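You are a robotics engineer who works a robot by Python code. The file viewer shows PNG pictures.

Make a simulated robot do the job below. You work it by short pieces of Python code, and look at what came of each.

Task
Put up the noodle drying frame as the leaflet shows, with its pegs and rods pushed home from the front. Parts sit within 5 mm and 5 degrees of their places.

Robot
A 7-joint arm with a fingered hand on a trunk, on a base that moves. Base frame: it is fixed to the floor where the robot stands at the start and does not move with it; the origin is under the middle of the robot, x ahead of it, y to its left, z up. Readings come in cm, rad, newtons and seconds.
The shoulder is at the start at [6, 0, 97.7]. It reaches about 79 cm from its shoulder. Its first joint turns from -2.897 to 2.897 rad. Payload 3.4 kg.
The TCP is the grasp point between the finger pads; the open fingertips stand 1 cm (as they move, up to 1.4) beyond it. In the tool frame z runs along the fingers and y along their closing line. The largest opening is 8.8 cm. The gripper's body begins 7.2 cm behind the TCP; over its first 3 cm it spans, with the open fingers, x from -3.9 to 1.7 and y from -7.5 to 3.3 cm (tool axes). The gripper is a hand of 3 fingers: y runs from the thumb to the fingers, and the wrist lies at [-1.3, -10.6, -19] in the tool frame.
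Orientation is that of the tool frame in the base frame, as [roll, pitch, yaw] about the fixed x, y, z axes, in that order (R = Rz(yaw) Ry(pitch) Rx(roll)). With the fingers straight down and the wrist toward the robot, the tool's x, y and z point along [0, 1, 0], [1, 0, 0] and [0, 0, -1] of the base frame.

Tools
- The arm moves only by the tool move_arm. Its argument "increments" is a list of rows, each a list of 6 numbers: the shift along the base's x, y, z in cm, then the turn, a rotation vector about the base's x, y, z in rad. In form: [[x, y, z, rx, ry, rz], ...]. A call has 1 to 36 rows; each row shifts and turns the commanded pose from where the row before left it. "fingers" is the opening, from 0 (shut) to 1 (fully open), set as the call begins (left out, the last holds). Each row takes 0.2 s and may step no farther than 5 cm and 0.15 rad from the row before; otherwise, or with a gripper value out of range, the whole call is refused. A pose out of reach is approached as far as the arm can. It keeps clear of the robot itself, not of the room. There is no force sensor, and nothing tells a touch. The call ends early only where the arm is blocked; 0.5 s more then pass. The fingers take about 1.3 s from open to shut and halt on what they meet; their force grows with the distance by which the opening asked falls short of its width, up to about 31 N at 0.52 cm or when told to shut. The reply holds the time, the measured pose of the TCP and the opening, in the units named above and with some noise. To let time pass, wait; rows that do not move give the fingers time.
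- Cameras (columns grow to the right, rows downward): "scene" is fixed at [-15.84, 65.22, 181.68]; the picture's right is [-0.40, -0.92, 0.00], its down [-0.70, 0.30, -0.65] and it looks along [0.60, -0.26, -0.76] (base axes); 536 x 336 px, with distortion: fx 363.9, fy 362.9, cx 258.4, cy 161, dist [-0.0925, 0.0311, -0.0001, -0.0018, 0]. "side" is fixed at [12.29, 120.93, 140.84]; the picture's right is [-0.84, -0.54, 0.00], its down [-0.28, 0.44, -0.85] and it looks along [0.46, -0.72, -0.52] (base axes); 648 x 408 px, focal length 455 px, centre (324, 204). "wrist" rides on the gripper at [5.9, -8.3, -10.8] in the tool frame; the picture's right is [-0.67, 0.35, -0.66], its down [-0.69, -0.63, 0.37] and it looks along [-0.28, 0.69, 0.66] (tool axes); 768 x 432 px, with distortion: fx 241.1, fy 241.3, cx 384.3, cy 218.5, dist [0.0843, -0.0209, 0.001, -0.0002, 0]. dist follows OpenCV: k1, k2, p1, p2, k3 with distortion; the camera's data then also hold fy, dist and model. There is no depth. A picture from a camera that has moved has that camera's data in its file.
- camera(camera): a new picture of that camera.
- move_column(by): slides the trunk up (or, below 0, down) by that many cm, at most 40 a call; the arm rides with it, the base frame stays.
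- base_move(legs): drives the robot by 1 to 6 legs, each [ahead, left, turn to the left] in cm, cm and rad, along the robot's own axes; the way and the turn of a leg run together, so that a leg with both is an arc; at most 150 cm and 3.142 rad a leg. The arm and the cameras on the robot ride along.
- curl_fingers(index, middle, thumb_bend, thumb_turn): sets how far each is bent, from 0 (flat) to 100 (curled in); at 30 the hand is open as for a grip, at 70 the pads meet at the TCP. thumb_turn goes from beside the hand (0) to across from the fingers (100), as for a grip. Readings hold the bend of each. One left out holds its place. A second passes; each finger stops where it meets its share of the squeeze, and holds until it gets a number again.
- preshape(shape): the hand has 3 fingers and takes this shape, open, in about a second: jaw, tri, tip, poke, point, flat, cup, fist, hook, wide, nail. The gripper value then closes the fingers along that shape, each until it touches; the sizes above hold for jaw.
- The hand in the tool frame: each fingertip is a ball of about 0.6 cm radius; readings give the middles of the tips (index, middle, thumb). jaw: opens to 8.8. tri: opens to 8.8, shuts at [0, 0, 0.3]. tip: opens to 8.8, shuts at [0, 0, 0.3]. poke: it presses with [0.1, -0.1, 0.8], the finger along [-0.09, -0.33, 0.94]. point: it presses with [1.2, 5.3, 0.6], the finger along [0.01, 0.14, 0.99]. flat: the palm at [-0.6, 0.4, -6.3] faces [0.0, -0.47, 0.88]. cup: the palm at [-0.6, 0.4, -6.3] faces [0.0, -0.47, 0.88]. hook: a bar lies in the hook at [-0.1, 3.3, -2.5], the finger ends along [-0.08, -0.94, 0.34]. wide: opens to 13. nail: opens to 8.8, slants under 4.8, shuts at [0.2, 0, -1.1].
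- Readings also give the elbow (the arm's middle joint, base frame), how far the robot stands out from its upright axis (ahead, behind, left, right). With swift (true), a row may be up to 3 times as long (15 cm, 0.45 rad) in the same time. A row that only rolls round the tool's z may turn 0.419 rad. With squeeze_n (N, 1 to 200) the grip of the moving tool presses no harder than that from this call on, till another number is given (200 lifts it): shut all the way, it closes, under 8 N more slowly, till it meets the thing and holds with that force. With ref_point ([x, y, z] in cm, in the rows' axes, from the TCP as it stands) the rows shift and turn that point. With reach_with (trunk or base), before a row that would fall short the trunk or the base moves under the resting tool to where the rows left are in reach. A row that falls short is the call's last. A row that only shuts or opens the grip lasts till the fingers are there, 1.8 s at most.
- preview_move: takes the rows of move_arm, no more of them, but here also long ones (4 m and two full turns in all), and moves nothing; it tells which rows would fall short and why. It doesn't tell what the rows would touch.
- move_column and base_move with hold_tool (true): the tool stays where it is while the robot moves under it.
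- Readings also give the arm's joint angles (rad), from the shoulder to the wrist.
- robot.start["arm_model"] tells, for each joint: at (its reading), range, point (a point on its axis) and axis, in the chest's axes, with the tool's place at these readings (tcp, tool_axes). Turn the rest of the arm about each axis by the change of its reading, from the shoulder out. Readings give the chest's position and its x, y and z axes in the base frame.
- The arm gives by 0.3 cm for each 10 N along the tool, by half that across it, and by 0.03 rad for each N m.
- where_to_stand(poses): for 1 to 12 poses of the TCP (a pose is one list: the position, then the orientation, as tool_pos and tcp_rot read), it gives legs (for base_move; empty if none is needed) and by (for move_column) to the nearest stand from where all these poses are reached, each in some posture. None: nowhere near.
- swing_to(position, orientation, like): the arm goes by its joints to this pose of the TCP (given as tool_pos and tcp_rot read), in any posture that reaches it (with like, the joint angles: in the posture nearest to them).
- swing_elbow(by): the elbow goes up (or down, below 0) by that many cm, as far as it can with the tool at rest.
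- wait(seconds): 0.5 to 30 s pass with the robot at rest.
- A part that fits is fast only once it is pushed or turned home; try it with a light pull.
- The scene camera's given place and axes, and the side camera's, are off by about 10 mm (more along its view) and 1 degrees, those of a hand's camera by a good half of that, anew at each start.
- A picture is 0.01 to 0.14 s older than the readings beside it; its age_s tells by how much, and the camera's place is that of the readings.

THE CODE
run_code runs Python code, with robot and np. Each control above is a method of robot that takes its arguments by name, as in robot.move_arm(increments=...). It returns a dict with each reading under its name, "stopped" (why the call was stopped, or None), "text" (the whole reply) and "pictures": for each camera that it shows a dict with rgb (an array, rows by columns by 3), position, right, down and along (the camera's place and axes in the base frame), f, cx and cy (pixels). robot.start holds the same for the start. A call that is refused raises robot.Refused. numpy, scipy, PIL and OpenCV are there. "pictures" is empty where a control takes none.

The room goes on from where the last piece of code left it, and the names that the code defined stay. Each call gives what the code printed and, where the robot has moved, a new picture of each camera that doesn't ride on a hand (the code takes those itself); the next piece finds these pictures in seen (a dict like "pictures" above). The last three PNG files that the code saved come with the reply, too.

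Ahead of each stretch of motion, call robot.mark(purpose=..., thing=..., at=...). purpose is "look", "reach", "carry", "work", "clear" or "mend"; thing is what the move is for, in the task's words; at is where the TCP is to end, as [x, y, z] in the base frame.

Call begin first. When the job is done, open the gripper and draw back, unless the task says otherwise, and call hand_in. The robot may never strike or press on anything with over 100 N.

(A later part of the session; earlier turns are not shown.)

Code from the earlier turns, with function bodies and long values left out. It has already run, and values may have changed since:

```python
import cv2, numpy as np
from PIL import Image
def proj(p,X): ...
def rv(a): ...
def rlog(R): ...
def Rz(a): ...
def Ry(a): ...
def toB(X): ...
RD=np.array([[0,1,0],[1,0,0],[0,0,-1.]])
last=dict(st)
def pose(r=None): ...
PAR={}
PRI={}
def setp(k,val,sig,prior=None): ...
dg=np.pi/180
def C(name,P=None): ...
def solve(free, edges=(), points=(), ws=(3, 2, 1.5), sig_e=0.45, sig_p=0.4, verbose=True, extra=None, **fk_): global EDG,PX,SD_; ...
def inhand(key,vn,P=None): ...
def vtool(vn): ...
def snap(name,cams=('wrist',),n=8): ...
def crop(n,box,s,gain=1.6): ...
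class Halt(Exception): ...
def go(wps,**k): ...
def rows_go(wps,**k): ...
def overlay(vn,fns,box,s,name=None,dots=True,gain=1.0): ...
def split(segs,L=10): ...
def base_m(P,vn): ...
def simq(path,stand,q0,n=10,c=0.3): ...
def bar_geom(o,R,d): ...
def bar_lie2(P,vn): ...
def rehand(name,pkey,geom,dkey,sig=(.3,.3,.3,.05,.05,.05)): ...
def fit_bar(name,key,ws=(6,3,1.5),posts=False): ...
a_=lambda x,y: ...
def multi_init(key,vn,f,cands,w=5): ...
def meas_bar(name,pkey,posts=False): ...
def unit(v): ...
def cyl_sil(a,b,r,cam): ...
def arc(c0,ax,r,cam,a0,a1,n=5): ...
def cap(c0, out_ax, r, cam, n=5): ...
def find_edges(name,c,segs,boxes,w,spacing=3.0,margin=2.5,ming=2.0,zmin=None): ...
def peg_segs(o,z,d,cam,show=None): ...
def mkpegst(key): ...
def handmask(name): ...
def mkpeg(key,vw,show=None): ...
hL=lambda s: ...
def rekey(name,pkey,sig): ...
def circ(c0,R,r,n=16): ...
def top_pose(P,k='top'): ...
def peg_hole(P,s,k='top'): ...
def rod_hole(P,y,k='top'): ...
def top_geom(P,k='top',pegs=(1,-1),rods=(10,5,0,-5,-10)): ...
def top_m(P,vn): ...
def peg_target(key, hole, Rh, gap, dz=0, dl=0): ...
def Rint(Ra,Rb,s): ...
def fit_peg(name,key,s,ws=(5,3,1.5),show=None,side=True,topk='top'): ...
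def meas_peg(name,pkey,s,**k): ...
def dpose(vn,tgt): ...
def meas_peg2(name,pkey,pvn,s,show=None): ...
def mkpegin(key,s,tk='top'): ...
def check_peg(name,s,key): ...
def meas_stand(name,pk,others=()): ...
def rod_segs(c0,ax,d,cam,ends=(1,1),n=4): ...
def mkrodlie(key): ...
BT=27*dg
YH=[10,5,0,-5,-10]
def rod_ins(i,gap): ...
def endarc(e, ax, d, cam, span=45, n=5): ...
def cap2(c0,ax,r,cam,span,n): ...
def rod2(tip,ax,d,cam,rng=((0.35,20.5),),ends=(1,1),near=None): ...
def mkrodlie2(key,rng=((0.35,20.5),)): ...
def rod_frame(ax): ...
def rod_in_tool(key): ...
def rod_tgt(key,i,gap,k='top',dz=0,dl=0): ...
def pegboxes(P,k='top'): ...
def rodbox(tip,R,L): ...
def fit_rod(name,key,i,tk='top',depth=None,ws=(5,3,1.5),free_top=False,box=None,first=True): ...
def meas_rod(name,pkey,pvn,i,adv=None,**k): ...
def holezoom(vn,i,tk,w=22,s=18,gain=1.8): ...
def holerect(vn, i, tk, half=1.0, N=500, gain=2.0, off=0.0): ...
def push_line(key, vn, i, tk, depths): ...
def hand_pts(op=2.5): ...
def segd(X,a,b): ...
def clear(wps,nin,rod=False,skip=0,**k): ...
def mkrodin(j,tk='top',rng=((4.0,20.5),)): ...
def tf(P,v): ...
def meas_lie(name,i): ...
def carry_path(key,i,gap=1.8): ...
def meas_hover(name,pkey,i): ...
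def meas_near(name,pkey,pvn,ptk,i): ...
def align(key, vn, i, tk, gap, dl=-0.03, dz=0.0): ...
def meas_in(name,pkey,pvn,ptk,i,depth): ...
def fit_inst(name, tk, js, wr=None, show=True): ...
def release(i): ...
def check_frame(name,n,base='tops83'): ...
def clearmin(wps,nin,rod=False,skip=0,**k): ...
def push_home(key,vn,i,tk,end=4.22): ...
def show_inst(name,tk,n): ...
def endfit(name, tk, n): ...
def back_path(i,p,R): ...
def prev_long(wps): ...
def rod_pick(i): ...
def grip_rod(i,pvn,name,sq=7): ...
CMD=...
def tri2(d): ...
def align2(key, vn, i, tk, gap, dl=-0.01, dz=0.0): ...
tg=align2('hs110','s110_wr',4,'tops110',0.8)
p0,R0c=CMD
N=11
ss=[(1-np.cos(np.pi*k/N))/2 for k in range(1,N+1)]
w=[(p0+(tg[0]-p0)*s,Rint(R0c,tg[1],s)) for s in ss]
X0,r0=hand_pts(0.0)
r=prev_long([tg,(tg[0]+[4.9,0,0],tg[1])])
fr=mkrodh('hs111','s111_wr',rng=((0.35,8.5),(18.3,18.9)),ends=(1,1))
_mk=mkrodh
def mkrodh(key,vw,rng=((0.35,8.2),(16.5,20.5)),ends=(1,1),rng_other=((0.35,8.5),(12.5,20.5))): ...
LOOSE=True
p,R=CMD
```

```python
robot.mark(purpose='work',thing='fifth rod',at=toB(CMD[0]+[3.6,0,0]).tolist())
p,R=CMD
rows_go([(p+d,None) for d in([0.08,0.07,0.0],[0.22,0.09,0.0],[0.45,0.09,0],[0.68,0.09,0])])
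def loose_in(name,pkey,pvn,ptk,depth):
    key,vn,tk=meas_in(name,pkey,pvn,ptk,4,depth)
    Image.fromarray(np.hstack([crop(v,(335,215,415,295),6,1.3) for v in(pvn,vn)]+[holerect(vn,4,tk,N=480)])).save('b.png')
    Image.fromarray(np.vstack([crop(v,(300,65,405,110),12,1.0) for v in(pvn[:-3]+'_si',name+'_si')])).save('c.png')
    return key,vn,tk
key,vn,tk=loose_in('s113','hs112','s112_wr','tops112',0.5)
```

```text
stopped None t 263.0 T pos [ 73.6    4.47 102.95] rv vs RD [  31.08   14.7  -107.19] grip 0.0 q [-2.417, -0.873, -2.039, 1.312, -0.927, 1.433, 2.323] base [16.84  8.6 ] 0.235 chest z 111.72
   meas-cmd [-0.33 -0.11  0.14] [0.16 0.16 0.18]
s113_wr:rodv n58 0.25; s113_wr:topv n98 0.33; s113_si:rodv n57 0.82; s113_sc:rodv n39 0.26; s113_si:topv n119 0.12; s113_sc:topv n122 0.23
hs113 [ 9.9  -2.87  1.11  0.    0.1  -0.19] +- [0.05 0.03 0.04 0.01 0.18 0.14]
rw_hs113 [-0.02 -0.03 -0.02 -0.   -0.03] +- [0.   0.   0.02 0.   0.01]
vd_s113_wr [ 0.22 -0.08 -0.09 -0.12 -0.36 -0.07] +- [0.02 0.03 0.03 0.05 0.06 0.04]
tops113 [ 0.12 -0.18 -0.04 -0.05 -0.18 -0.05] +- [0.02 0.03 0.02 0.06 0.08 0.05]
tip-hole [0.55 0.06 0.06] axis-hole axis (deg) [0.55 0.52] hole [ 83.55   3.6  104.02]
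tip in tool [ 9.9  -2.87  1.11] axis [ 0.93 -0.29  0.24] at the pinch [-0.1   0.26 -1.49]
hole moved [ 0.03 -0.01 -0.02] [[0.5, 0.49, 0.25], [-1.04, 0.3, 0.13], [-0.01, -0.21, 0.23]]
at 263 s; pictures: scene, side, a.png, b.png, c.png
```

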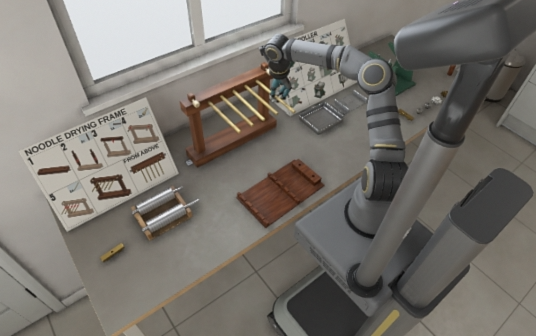

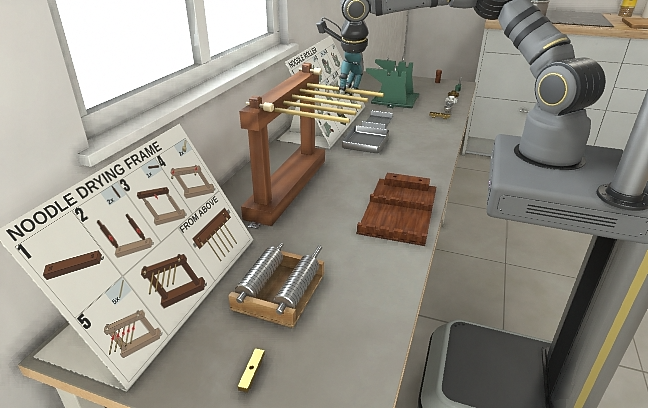

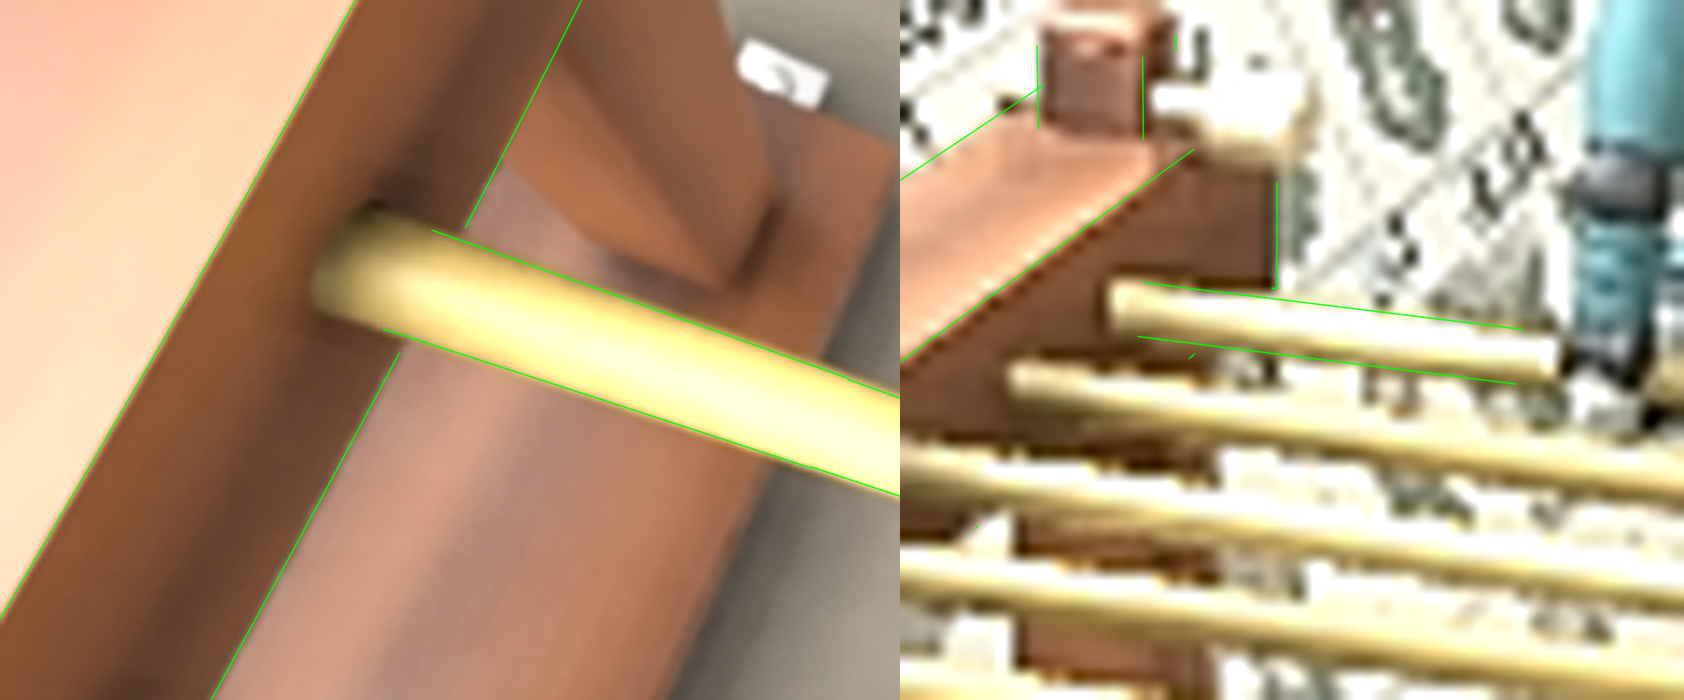

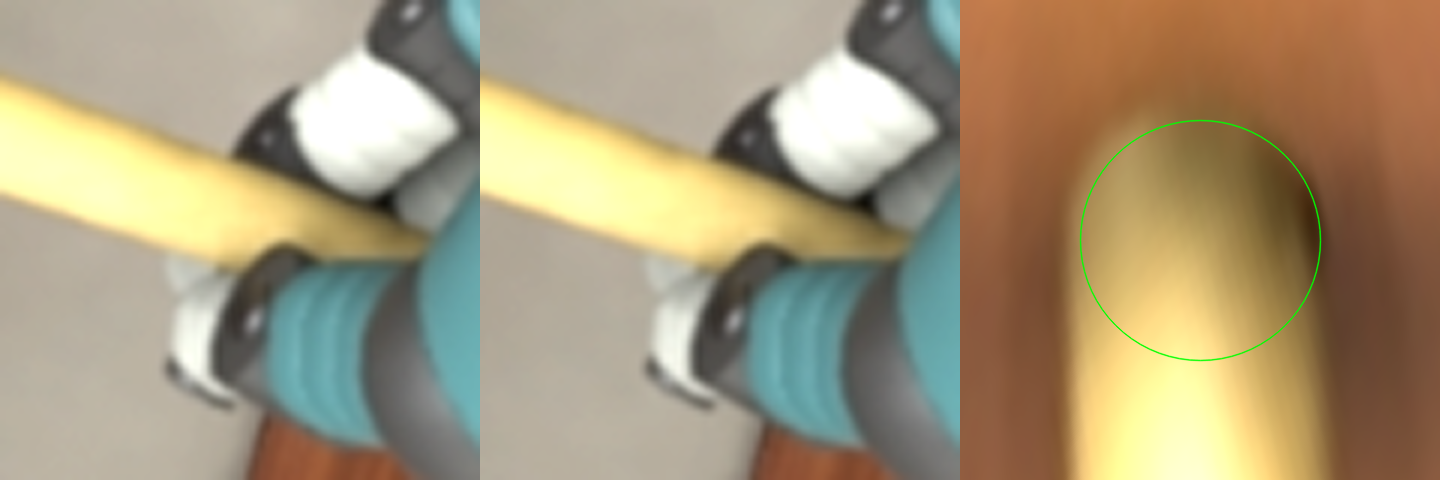

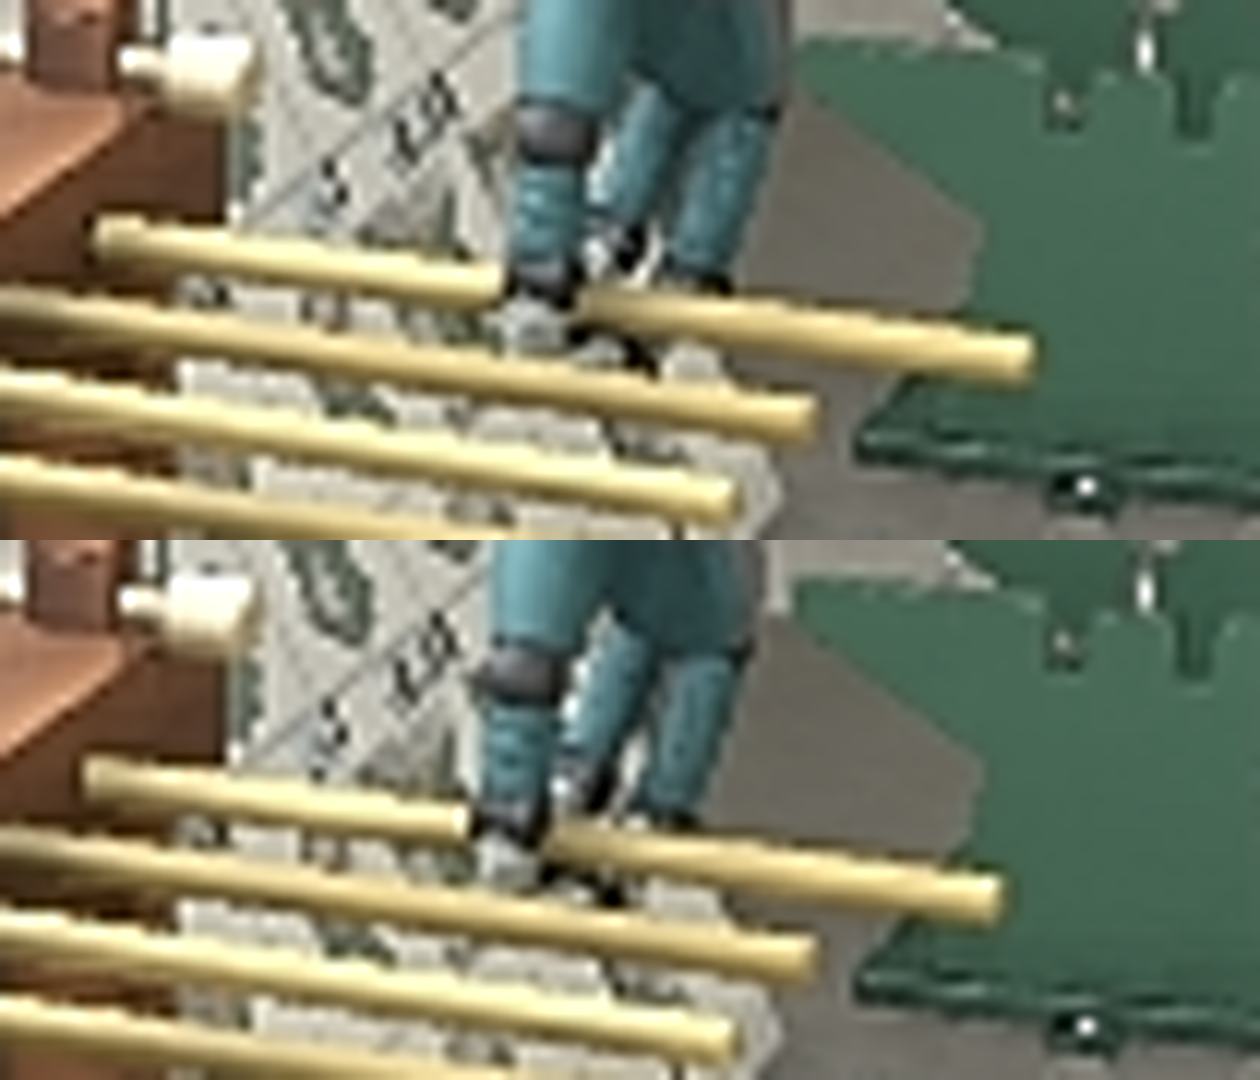

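```python
p,R=CMD
rows_go([(p+d,None) for d in([0.3,0.02,0.0],[0.7,0.04,0.01],[1.05,0.05,0.02])])
key,vn,tk=loose_in('s114','hs113','s113_wr','tops113',1.6)
```

```text
stopped None t 263.9 T pos [ 74.67   4.53 102.91] rv vs RD [  31.08   14.7  -107.19] grip 0.0 q [-2.463, -0.904, -2.054, 1.241, -0.941, 1.456, 2.307] base [16.84  8.6 ] 0.235 chest z 111.72
   meas-cmd [-0.3  -0.1   0.08] [0.16 0.16 0.18]
s114_wr:rodv n59 0.23; s114_wr:topv n121 0.13; s114_si:rodv n53 0.51; s114_sc:rodv n35 0.27; s114_si:topv n118 0.14; s114_sc:topv n117 0.17
hs114 [ 9.93 -2.8   1.07  0.    0.51  0.25] +- [0.06 0.03 0.05 0.01 0.19 0.15]
rw_hs114 [-0.02 -0.03 -0.02 -0.   -0.03] +- [0.   0.   0.02 0.   0.01]
vd_s114_wr [ 0.27 -0.08 -0.05 -0.13 -0.36 -0.09] +- [0.02 0.03 0.03 0.05 0.06 0.04]
tops114 [ 0.14 -0.19 -0.04 -0.05 -0.56 -0.05] +- [0.02 0.03 0.02 0.06 0.08 0.05]
tip-hole [1.58 0.07 0.12] axis-hole axis (deg) [0.12 0.46] hole [ 83.56   3.6  104.01]
tip in tool [ 9.93 -2.8   1.07] axis [ 0.93 -0.29  0.23] at the pinch [-0.1   0.29 -1.44]
hole moved [ 0.01 -0.   -0.01] [[0.5, 0.49, 0.25], [-1.04, 0.3, 0.13], [-0.01, -0.21, 0.23]]
at 264 s; pictures: scene, side, a.png, b.png, c.png
```

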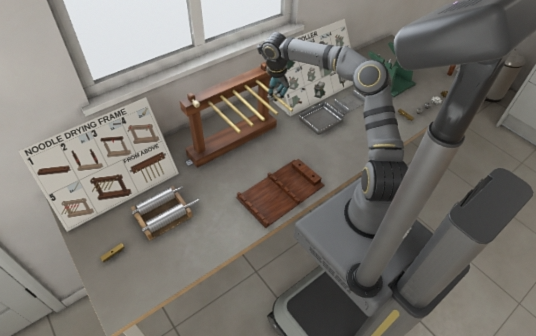

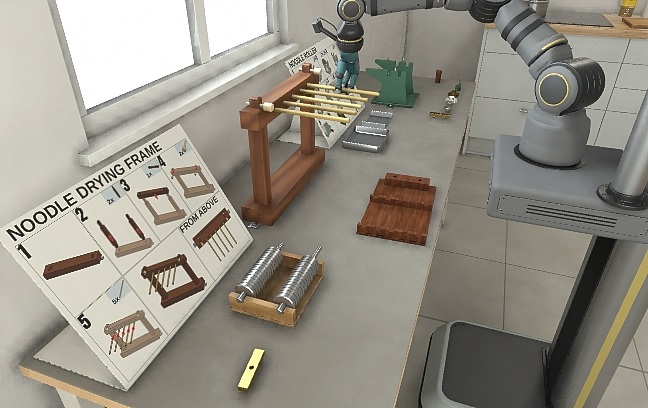

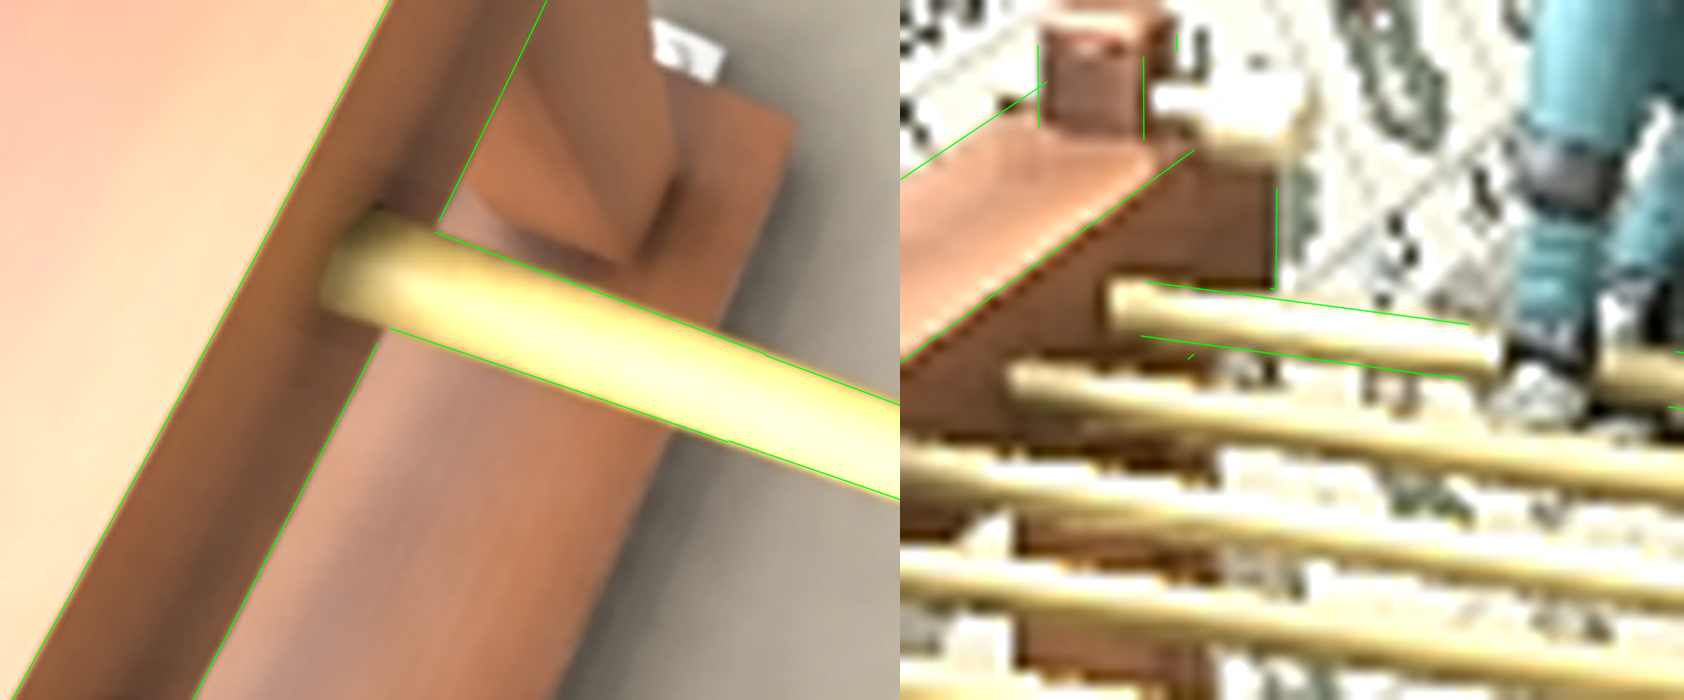

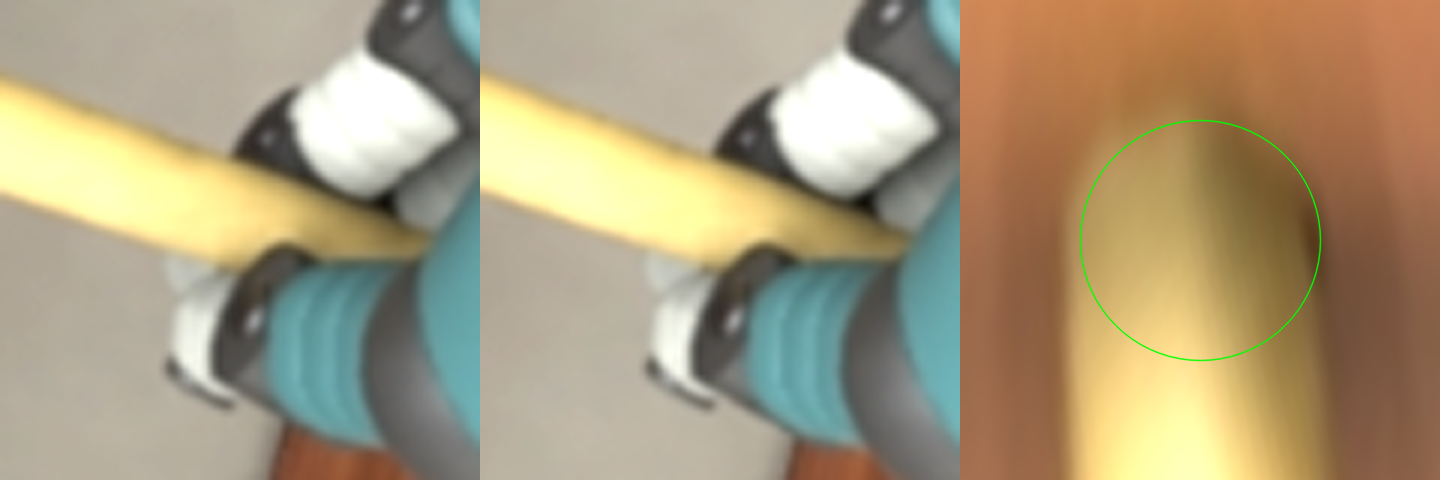

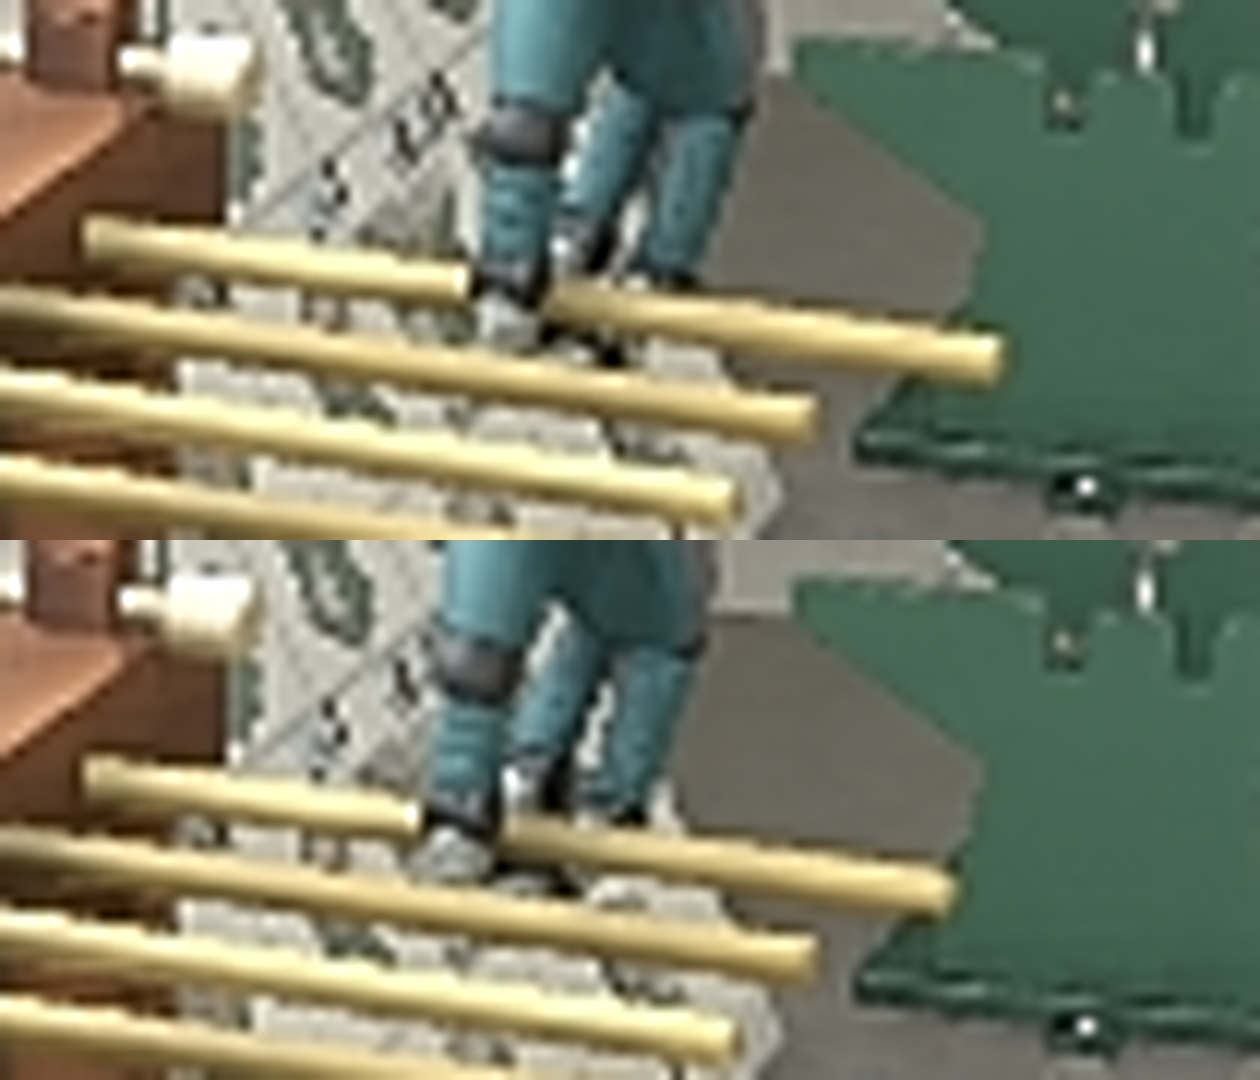

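```python
p,R=CMD
rows_go([(p+d,None) for d in([0.4,0,0.0],[0.95,0,0.01],[1.5,0,0.02],[1.9,0,0.02],[2.2,0,0.03],[2.45,0,0.03])])
key,vn,tk=loose_in('s115','hs114','s114_wr','tops114',3.5)
endfit('s115','tops114',5)
```

```text
stopped None t 265.7 T pos [ 77.12   4.57 102.57] rv vs RD [  31.08   14.7  -107.19] grip 0.0 q [-2.569, -0.986, -2.091, 1.051, -0.974, 1.506, 2.253] base [16.84  8.6 ] 0.235 chest z 111.72
   meas-cmd [-0.3  -0.06 -0.29] [0.16 0.16 0.18]
s115_wr:rodv n56 0.16; s115_wr:topv n144 0.15; s115_si:rodv n38 0.66; s115_sc:rodv n30 1.02; s115_si:topv n115 0.17; s115_sc:topv n109 0.15
hs115 [ 9.77 -2.95  0.76  0.    1.54 -1.89] +- [0.06 0.04 0.05 0.01 0.23 0.22]
rw_hs115 [-0.02 -0.03  0.01 -0.   -0.03] +- [0.   0.   0.03 0.   0.01]
vd_s115_wr [ 0.26 -0.1   0.11 -0.14 -0.38 -0.05] +- [0.03 0.03 0.02 0.05 0.06 0.05]
tops115 [ 0.18 -0.22 -0.06 -0.06 -0.73 -0.07] +- [0.02 0.03 0.02 0.05 0.09 0.05]
tip-hole [3.85 0.08 0.37] axis-hole axis (deg) [1.03 2.43] hole [ 83.59   3.57 103.98]
tip in tool [ 9.77 -2.95  0.76] axis [ 0.93 -0.32  0.21] at the pinch [-0.1   0.43 -1.46]
hole moved [ 0.03 -0.03 -0.02] [[0.5, 0.49, 0.25], [-1.04, 0.3, 0.13], [-0.01, -0.21, 0.23]]
s115_si:in0 n50 0.17; s115_sc:in0 n29 0.28
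in0 [ 3.46  0.02  0.02 -0.01  0.  ] +- [0.05 0.   0.   0.02 0.02]
s115_si:in1 n44 0.12; s115_sc:in1 n29 0.31
in1 [ 3.46  0.03  0.02 -0.01 -0.  ] +- [0.06 0.   0.   0.02 0.02]
s115_si:in2 n43 0.25; s115_sc:in2 n27 0.16
in2 [ 3.47 -0.01  0.02  0.   -0.01] +- [0.05 0.   0.   0.02 0.02]
s115_si:in3 n42 0.24; s115_sc:in3 n27 0.26
in3 [ 3.29  0.01  0.02 -0.   -0.  ] +- [0.06 0.01 0.   0.02 0.02]
s115_si:in4 n38 0.17; s115_sc:in4 n27 0.42
in4 [ 3.35  0.02 -0.   -0.01  0.01] +- [0.05 0.01 0.   0.02 0.02]
at 266 s; pictures: scene, side, a.png, b.png, c.png
```

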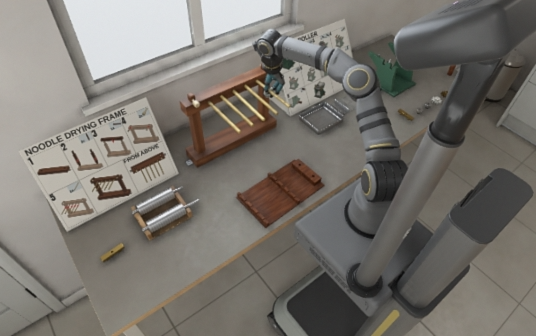

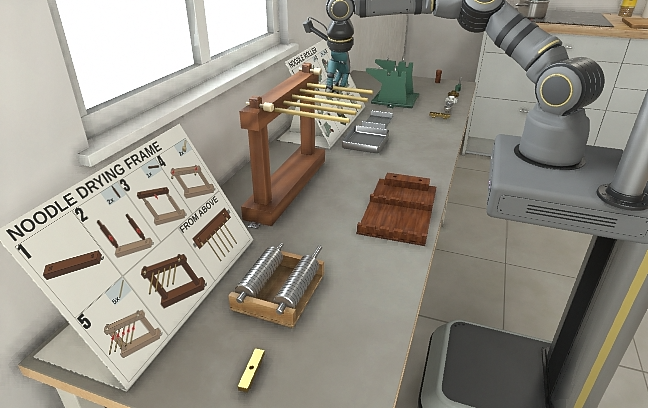

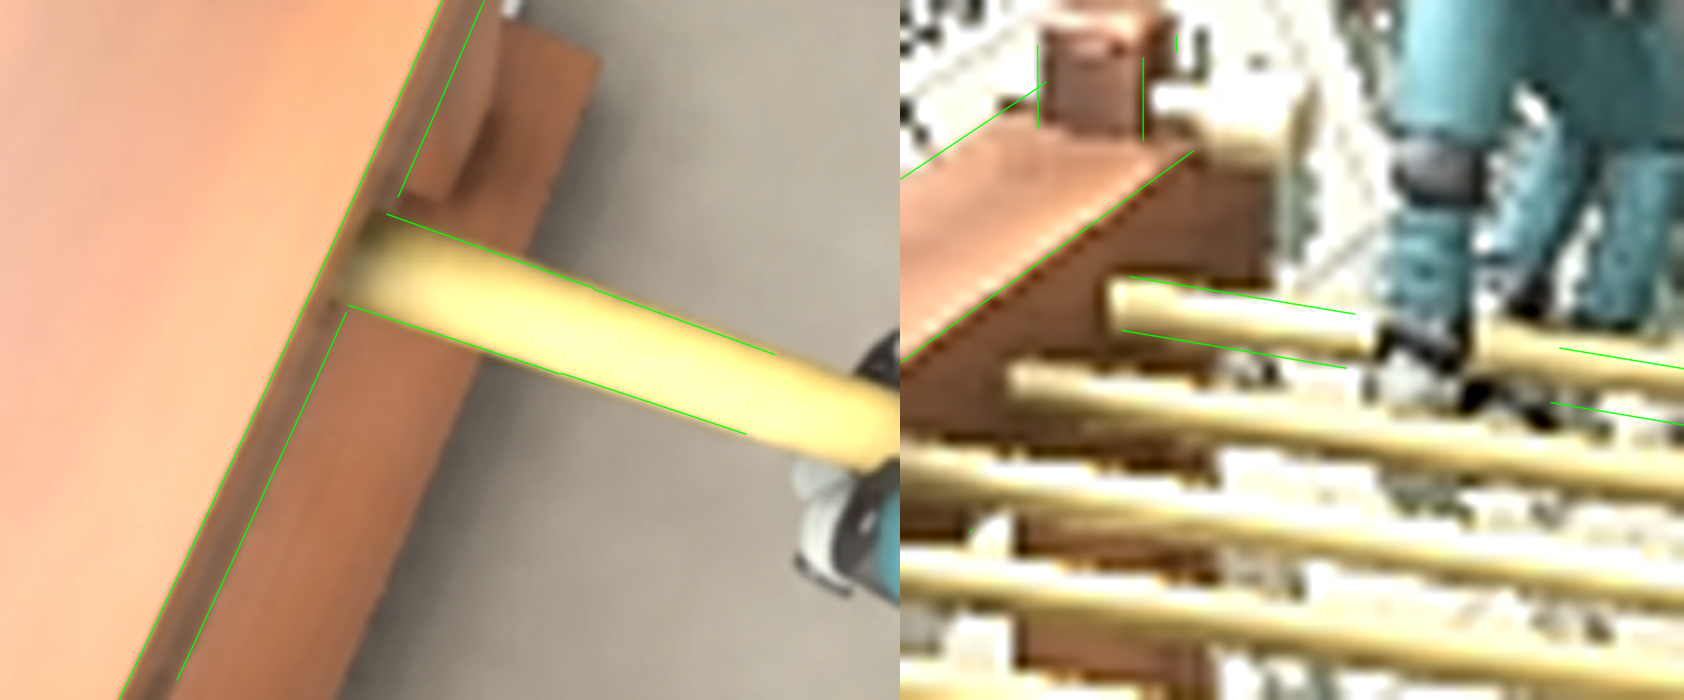

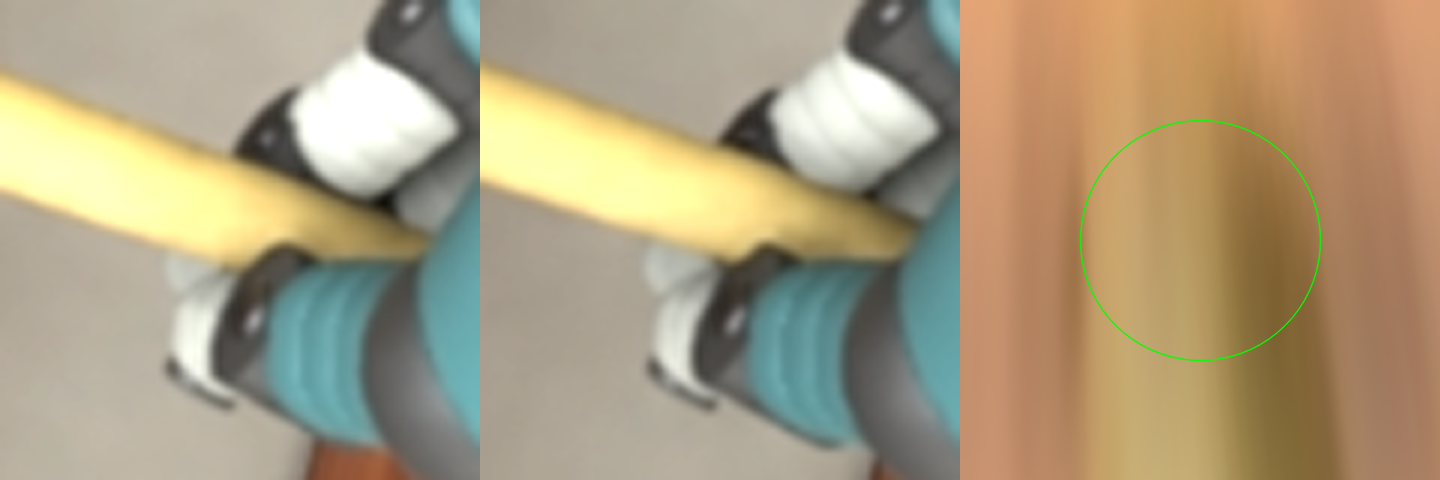

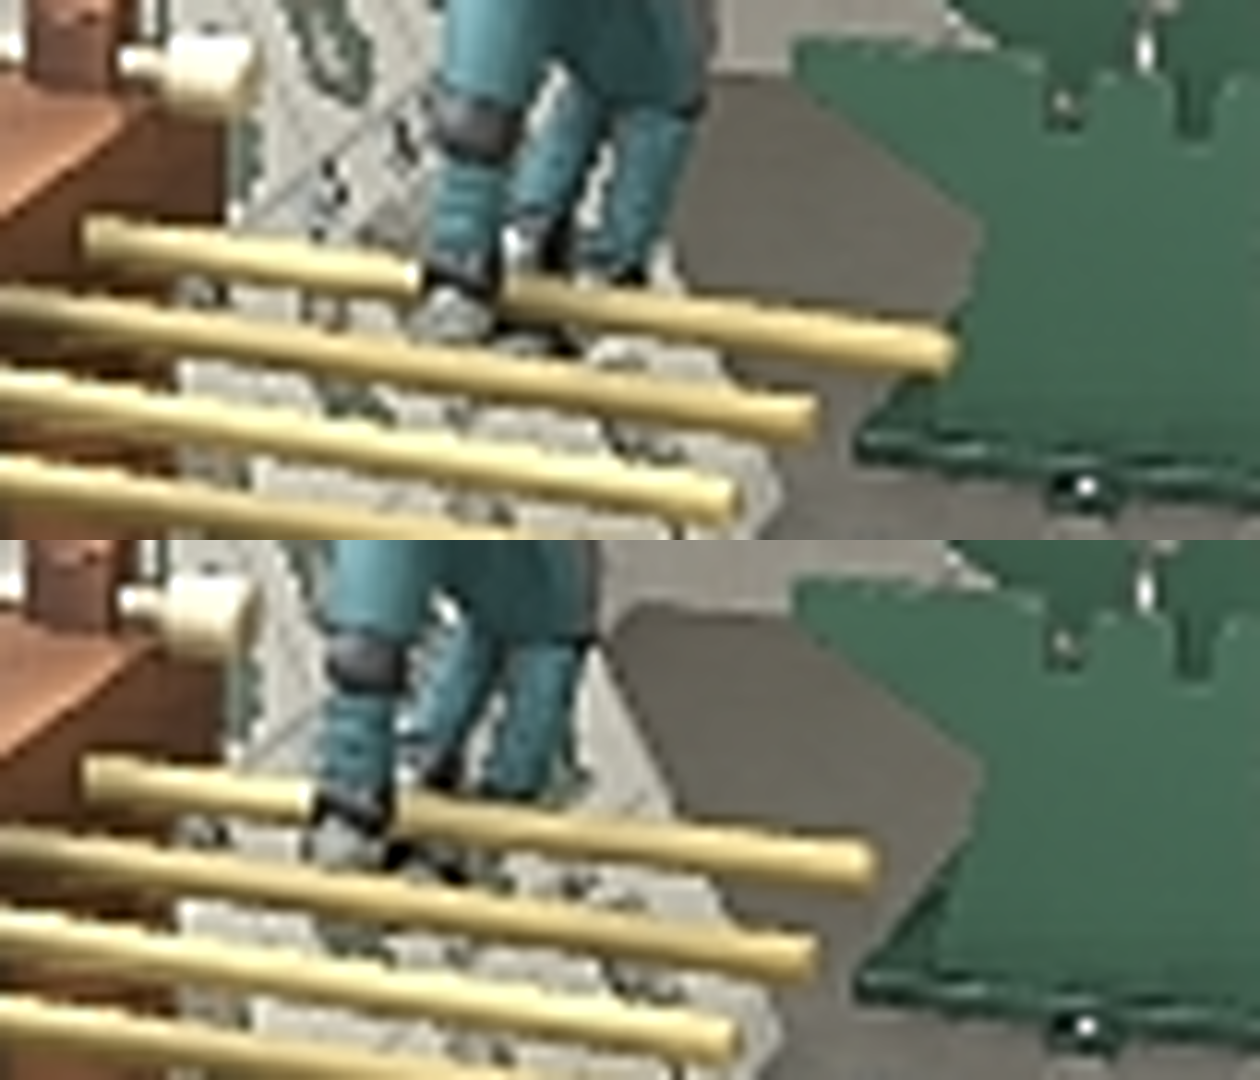

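```python
print(PAR['d_peg'],[k for k in PAR if 'peg' in k])
def peg_gap(name,s,tk):
    vn=name+'_wr';key=f'pg{name}'
    keep=PAR['top'].copy();PAR['top']=PAR[tk].copy()
    setp(key,[0,0,0,0,0],np.array([.5,.04,.04,.02,.02]));f=mkpegin(key,s)
    solve([key],edges=[(vn,f)],ws=(8,4,2,1.5),margin=1.0,spacing=2,verbose=2)
    h=peg_hole(PAR,s)[0];u=proj(C(vn),h)[0].round().astype(int);x0,y0=max(0,u[0]-70),max(0,u[1]-60)
    im=overlay(vn,[f],(x0,y0,x0+200,y0+150),4,gain=1.0);PAR['top']=keep;return im
Image.fromarray(np.hstack([peg_gap('s114',-1,'tops114'),peg_gap('s115',-1,'tops115')])).save('a.png')
```

```text
[0.9  1.58 0.4  4.39] ['d_peg', 'pegst1', 'pegst2', 'pegst1b', 'pegR', 'pegL']
s114_wr:pgs114 n45 0.30
pgs114 [ 0.13  0.01 -0.07 -0.    0.01] +- [0.01 0.01 0.03 0.   0.01]
s115_wr:pgs115 n52 0.55
pgs115 [ 0.08  0.02 -0.04  0.03  0.07] +- [0.01 0.01 0.03 0.   0.01]
at 266 s; pictures: a.png
```

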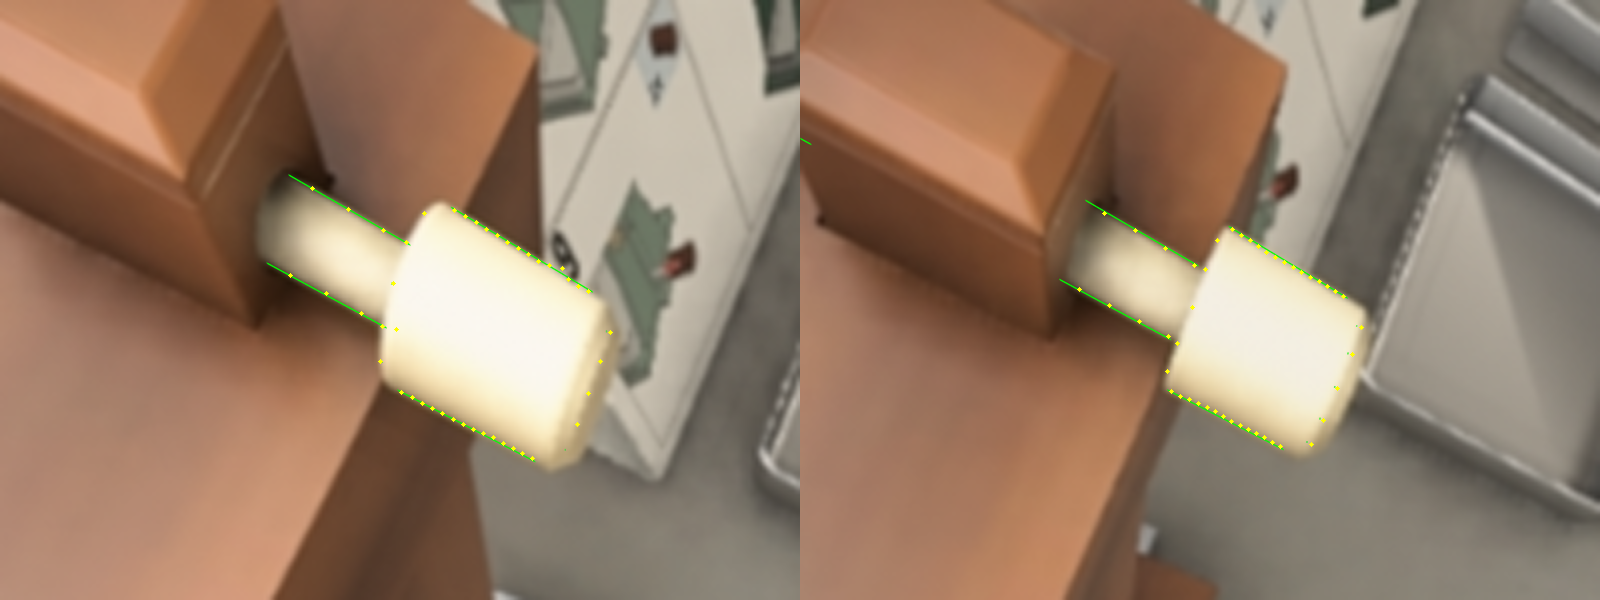

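```python
p,R=CMD
robot.mark(purpose='clear',thing='fifth rod',at=toB(np.array([60,6,112.])).tolist())
rows_go([CMD],fingers=0.34)
snap('s116',('wrist','side','scene'))
print(last['fingertips'])
PAR['vd_s116_wr']=PAR['vd_s115_wr'].copy()
endfit('s116','tops114',5)
x=PAR['in4'];h,Rh=rod_hole(PAR,YH[4],'tops114');ax=Rh@unit(np.array([1,x[1],x[2]]));pt,Rt=vtool('s116_wr')
o=Rt.T@(h+Rh@[0,x[3],x[4]]-pt);a=Rt.T@ax
for xx in(0.5,0,-1): print('rod at tool x',xx,o+a*(xx-o[0])/a[0])
Image.fromarray(crop('s116_wr',(130,90,560,400),3,1.1)).save('a.png')
```

```text
stopped None t 267.1 T pos [ 77.14   4.56 102.57] rv vs RD [  31.08   14.7  -107.19] grip 2.93 q [-2.571, -0.986, -2.091, 1.051, -0.974, 1.508, 2.253] base [16.84  8.6 ] 0.235 chest z 111.72
   meas-cmd [-0.28 -0.07 -0.29] [0.16 0.16 0.18]
[[0.47, 1.99, 0.38], [-1.01, 2.1, 0.31], [0.01, -2.17, 0.23]]
s116_si:in0 n50 0.20; s116_sc:in0 n29 0.35
in0 [ 3.45  0.02  0.02 -0.01  0.  ] +- [0.05 0.   0.   0.02 0.02]
s116_si:in1 n44 0.10; s116_sc:in1 n29 0.32
in1 [ 3.47  0.03  0.02 -0.   -0.  ] +- [0.06 0.   0.   0.02 0.02]
s116_si:in2 n44 0.26; s116_sc:in2 n27 0.19
in2 [ 3.46 -0.01  0.02  0.   -0.01] +- [0.05 0.   0.   0.02 0.02]
s116_si:in3 n41 0.22; s116_sc:in3 n27 0.22
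in3 [ 3.24  0.01  0.02 -0.   -0.  ] +- [0.06 0.   0.   0.02 0.02]
s116_si:in4 n45 0.27; s116_sc:in4 n27 0.52
in4 [ 3.36  0.    0.02 -0.    0.  ] +- [0.06 0.01 0.   0.02 0.02]
rod at tool x 0.5 [ 0.5   0.08 -1.31]
rod at tool x 0 [ 0.    0.24 -1.43]
rod at tool x -1 [-1.    0.55 -1.68]
at 267 s; pictures: scene, side, a.png
```

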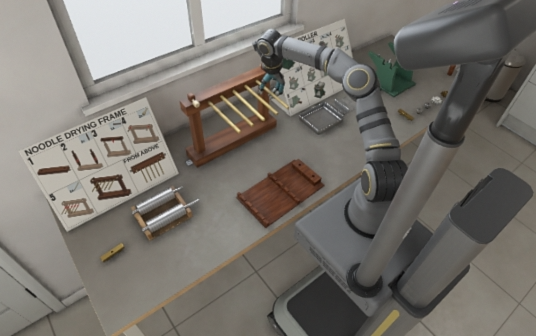

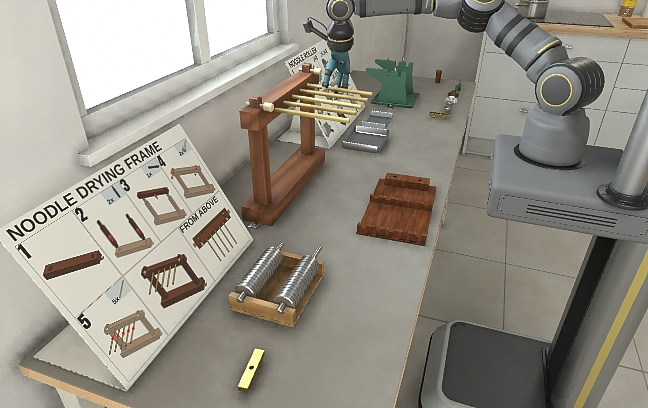

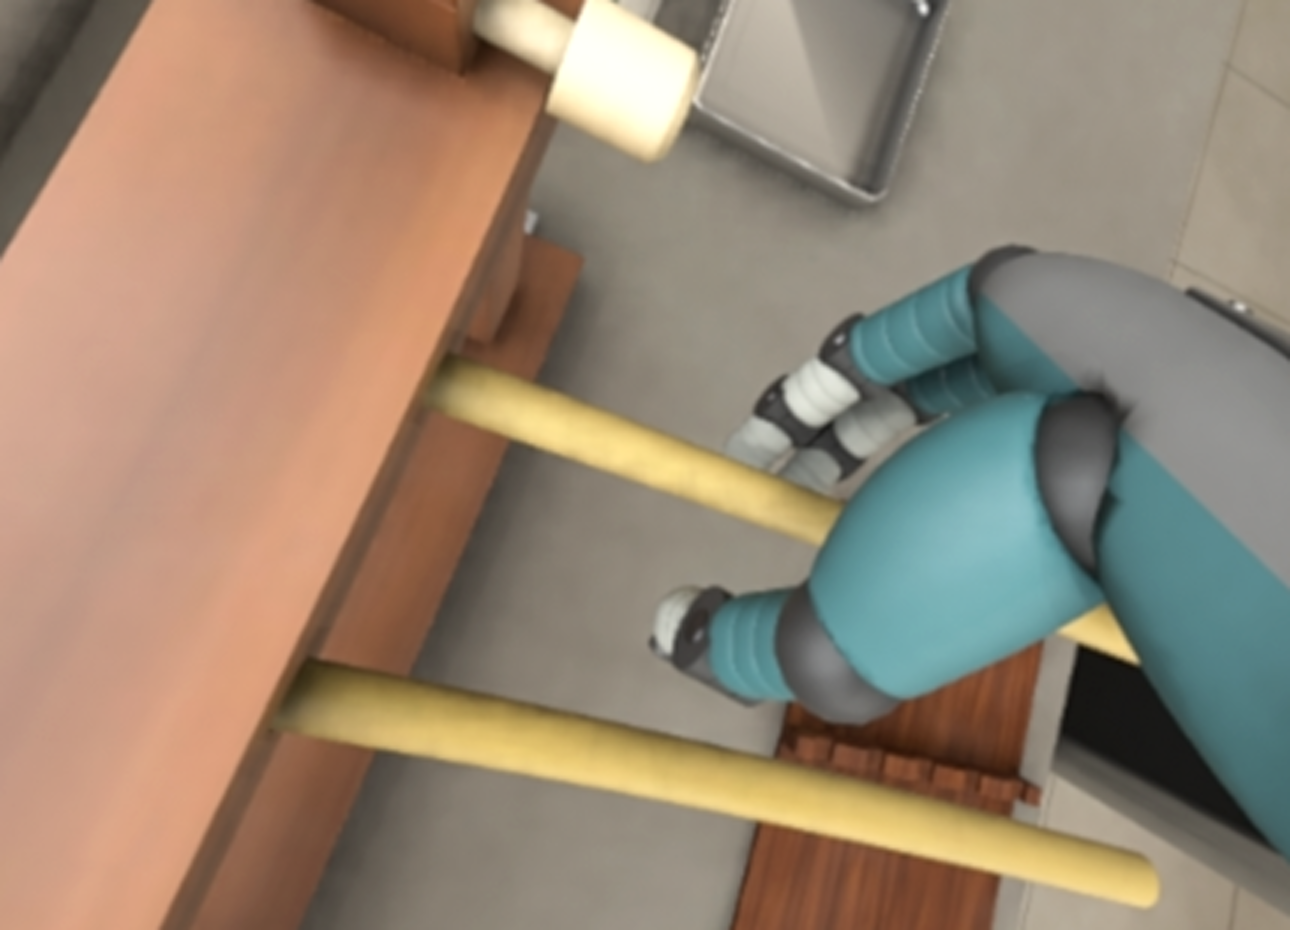

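```python
def cam_at(p,R):
    c=C('s116_wr');p0,R0_=vtool('s116_wr');d=dict(c)
    d['position']=p+R@(R0_.T@(c['position']-p0));d['R']=R@R0_.T@c['R']
    for k,j in(('right',0),('down',1),('along',2)): d[k]=d['R'][:,j]
    return d
ends=np.array([rod_hole(PAR,y)[0]+[-17.35,0,-0.3] for y in YH]);mouth=np.array([rod_hole(PAR,y)[0] for y in YH]);pegs=np.array([peg_hole(PAR,s)[0]-[2,0,0] for s in(1,-1)])
for p_,yaw in(((60,16,113),-70),((60,18,113),-45),((58,18,114),-30),((58,14,114),-45),((57,16,113),-15)):
    R_=Rz(yaw*dg)@Ry(BT)@RD;c=cam_at(np.array(p_,float),R_)
    print(p_,yaw,'ends',proj(c,ends).round().tolist(),'mouths',proj(c,mouth).round()[[0,4]].tolist(),'pegs',proj(c,pegs).round().tolist())
```

```text
(60, 16, 113) -70 ends [[212.0, 235.0], [277.0, 207.0], [329.0, 184.0], [371.0, 165.0], [408.0, 149.0]] mouths [[54.0, -9.0], [335.0, -28.0]] pegs [[-55.0, 7.0], [392.0, -47.0]]
(60, 18, 113) -45 ends [[268.0, 187.0], [327.0, 189.0], [375.0, 189.0], [416.0, 190.0], [451.0, 191.0]] mouths [[254.0, -24.0], [446.0, 44.0]] pegs [[164.0, -77.0], [494.0, 47.0]]
(58, 18, 114) -30 ends [[294.0, 156.0], [345.0, 172.0], [388.0, 186.0], [424.0, 197.0], [456.0, 207.0]] mouths [[332.0, -13.0], [479.0, 81.0]] pegs [[275.0, -72.0], [520.0, 93.0]]
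(58, 14, 114) -45 ends [[210.0, 163.0], [279.0, 167.0], [334.0, 171.0], [379.0, 173.0], [418.0, 175.0]] mouths [[195.0, -60.0], [412.0, 23.0]] pegs [[92.0, -114.0], [461.0, 27.0]]
(57, 16, 113) -15 ends [[309.0, 128.0], [355.0, 159.0], [394.0, 185.0], [428.0, 207.0], [459.0, 227.0]] mouths [[386.0, -8.0], [505.0, 113.0]] pegs [[348.0, -76.0], [544.0, 133.0]]
at 267 s; pictures: none, as the robot has not moved
```

```python
p,R=CMD
w1=[(p+R@[0,0.35,-1.2],R),(p+R@[0,0.4,-3.2],R),(p+R@[0,0.2,-6.5]+[-0.5,0,0],R)]
Rf_=Rz(-65*dg)@Ry(BT)@RD
w2=[(np.array([70,6,112.]),Rint(R,Rf_,.35)),(np.array([60.5,15,113.]),Rf_)]
r=prev_long(w1+w2)
if r.get('would fall short'): raise Halt('reach')
robot.mark(purpose='clear',thing='fifth rod',at=toB(w2[-1][0]).tolist())
go(w1,step=1.6)
print('TCP z',pose()[0][2])
if pose()[0][2]<108: raise Halt('low')
go(w2,step=3,rstep=.13,fingers=1.0)
snap('s117',('wrist','side','scene'))
PAR['vd_s117_wr']=PAR['vd_s110_wr'].copy()
overlay('s117_wr',[mkrodin(j,'tops114') for j in range(5)],(0,0,768,432),2,'a.png',dots=False)
```

```text
5 every row is in reach
fingertips at the last pose, as now bent (base frame): [[56.7, 27.2, 111.8], [55.6, 26.2, 111.8], [54.2, 29.7, 113.8]]
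stopped None t 268.8 T pos [ 74.91   1.78 108.5 ] rv vs RD [  31.17   14.58 -107.22] grip 2.89 q [-2.461, -0.873, -2.03, 1.07, -0.92, 1.592, 2.178] base [16.84  8.6 ] 0.235 chest z 111.72
   meas-cmd [-0.35  0.07  0.07] [0.11 0.06 0.12]
TCP z 108.5
stopped None t 271.1 T pos [ 60.33  14.99 113.19] rv vs RD [ 15.15  24.21 -63.56] grip 8.19 q [-2.059, -0.564, -1.491, 1.693, -0.731, 1.545, 1.772] base [16.84  8.6 ] 0.235 chest z 111.69
   meas-cmd [-0.17 -0.01  0.19] [-0.    0.19  0.22]
at 274 s; pictures: scene, side, a.png
```

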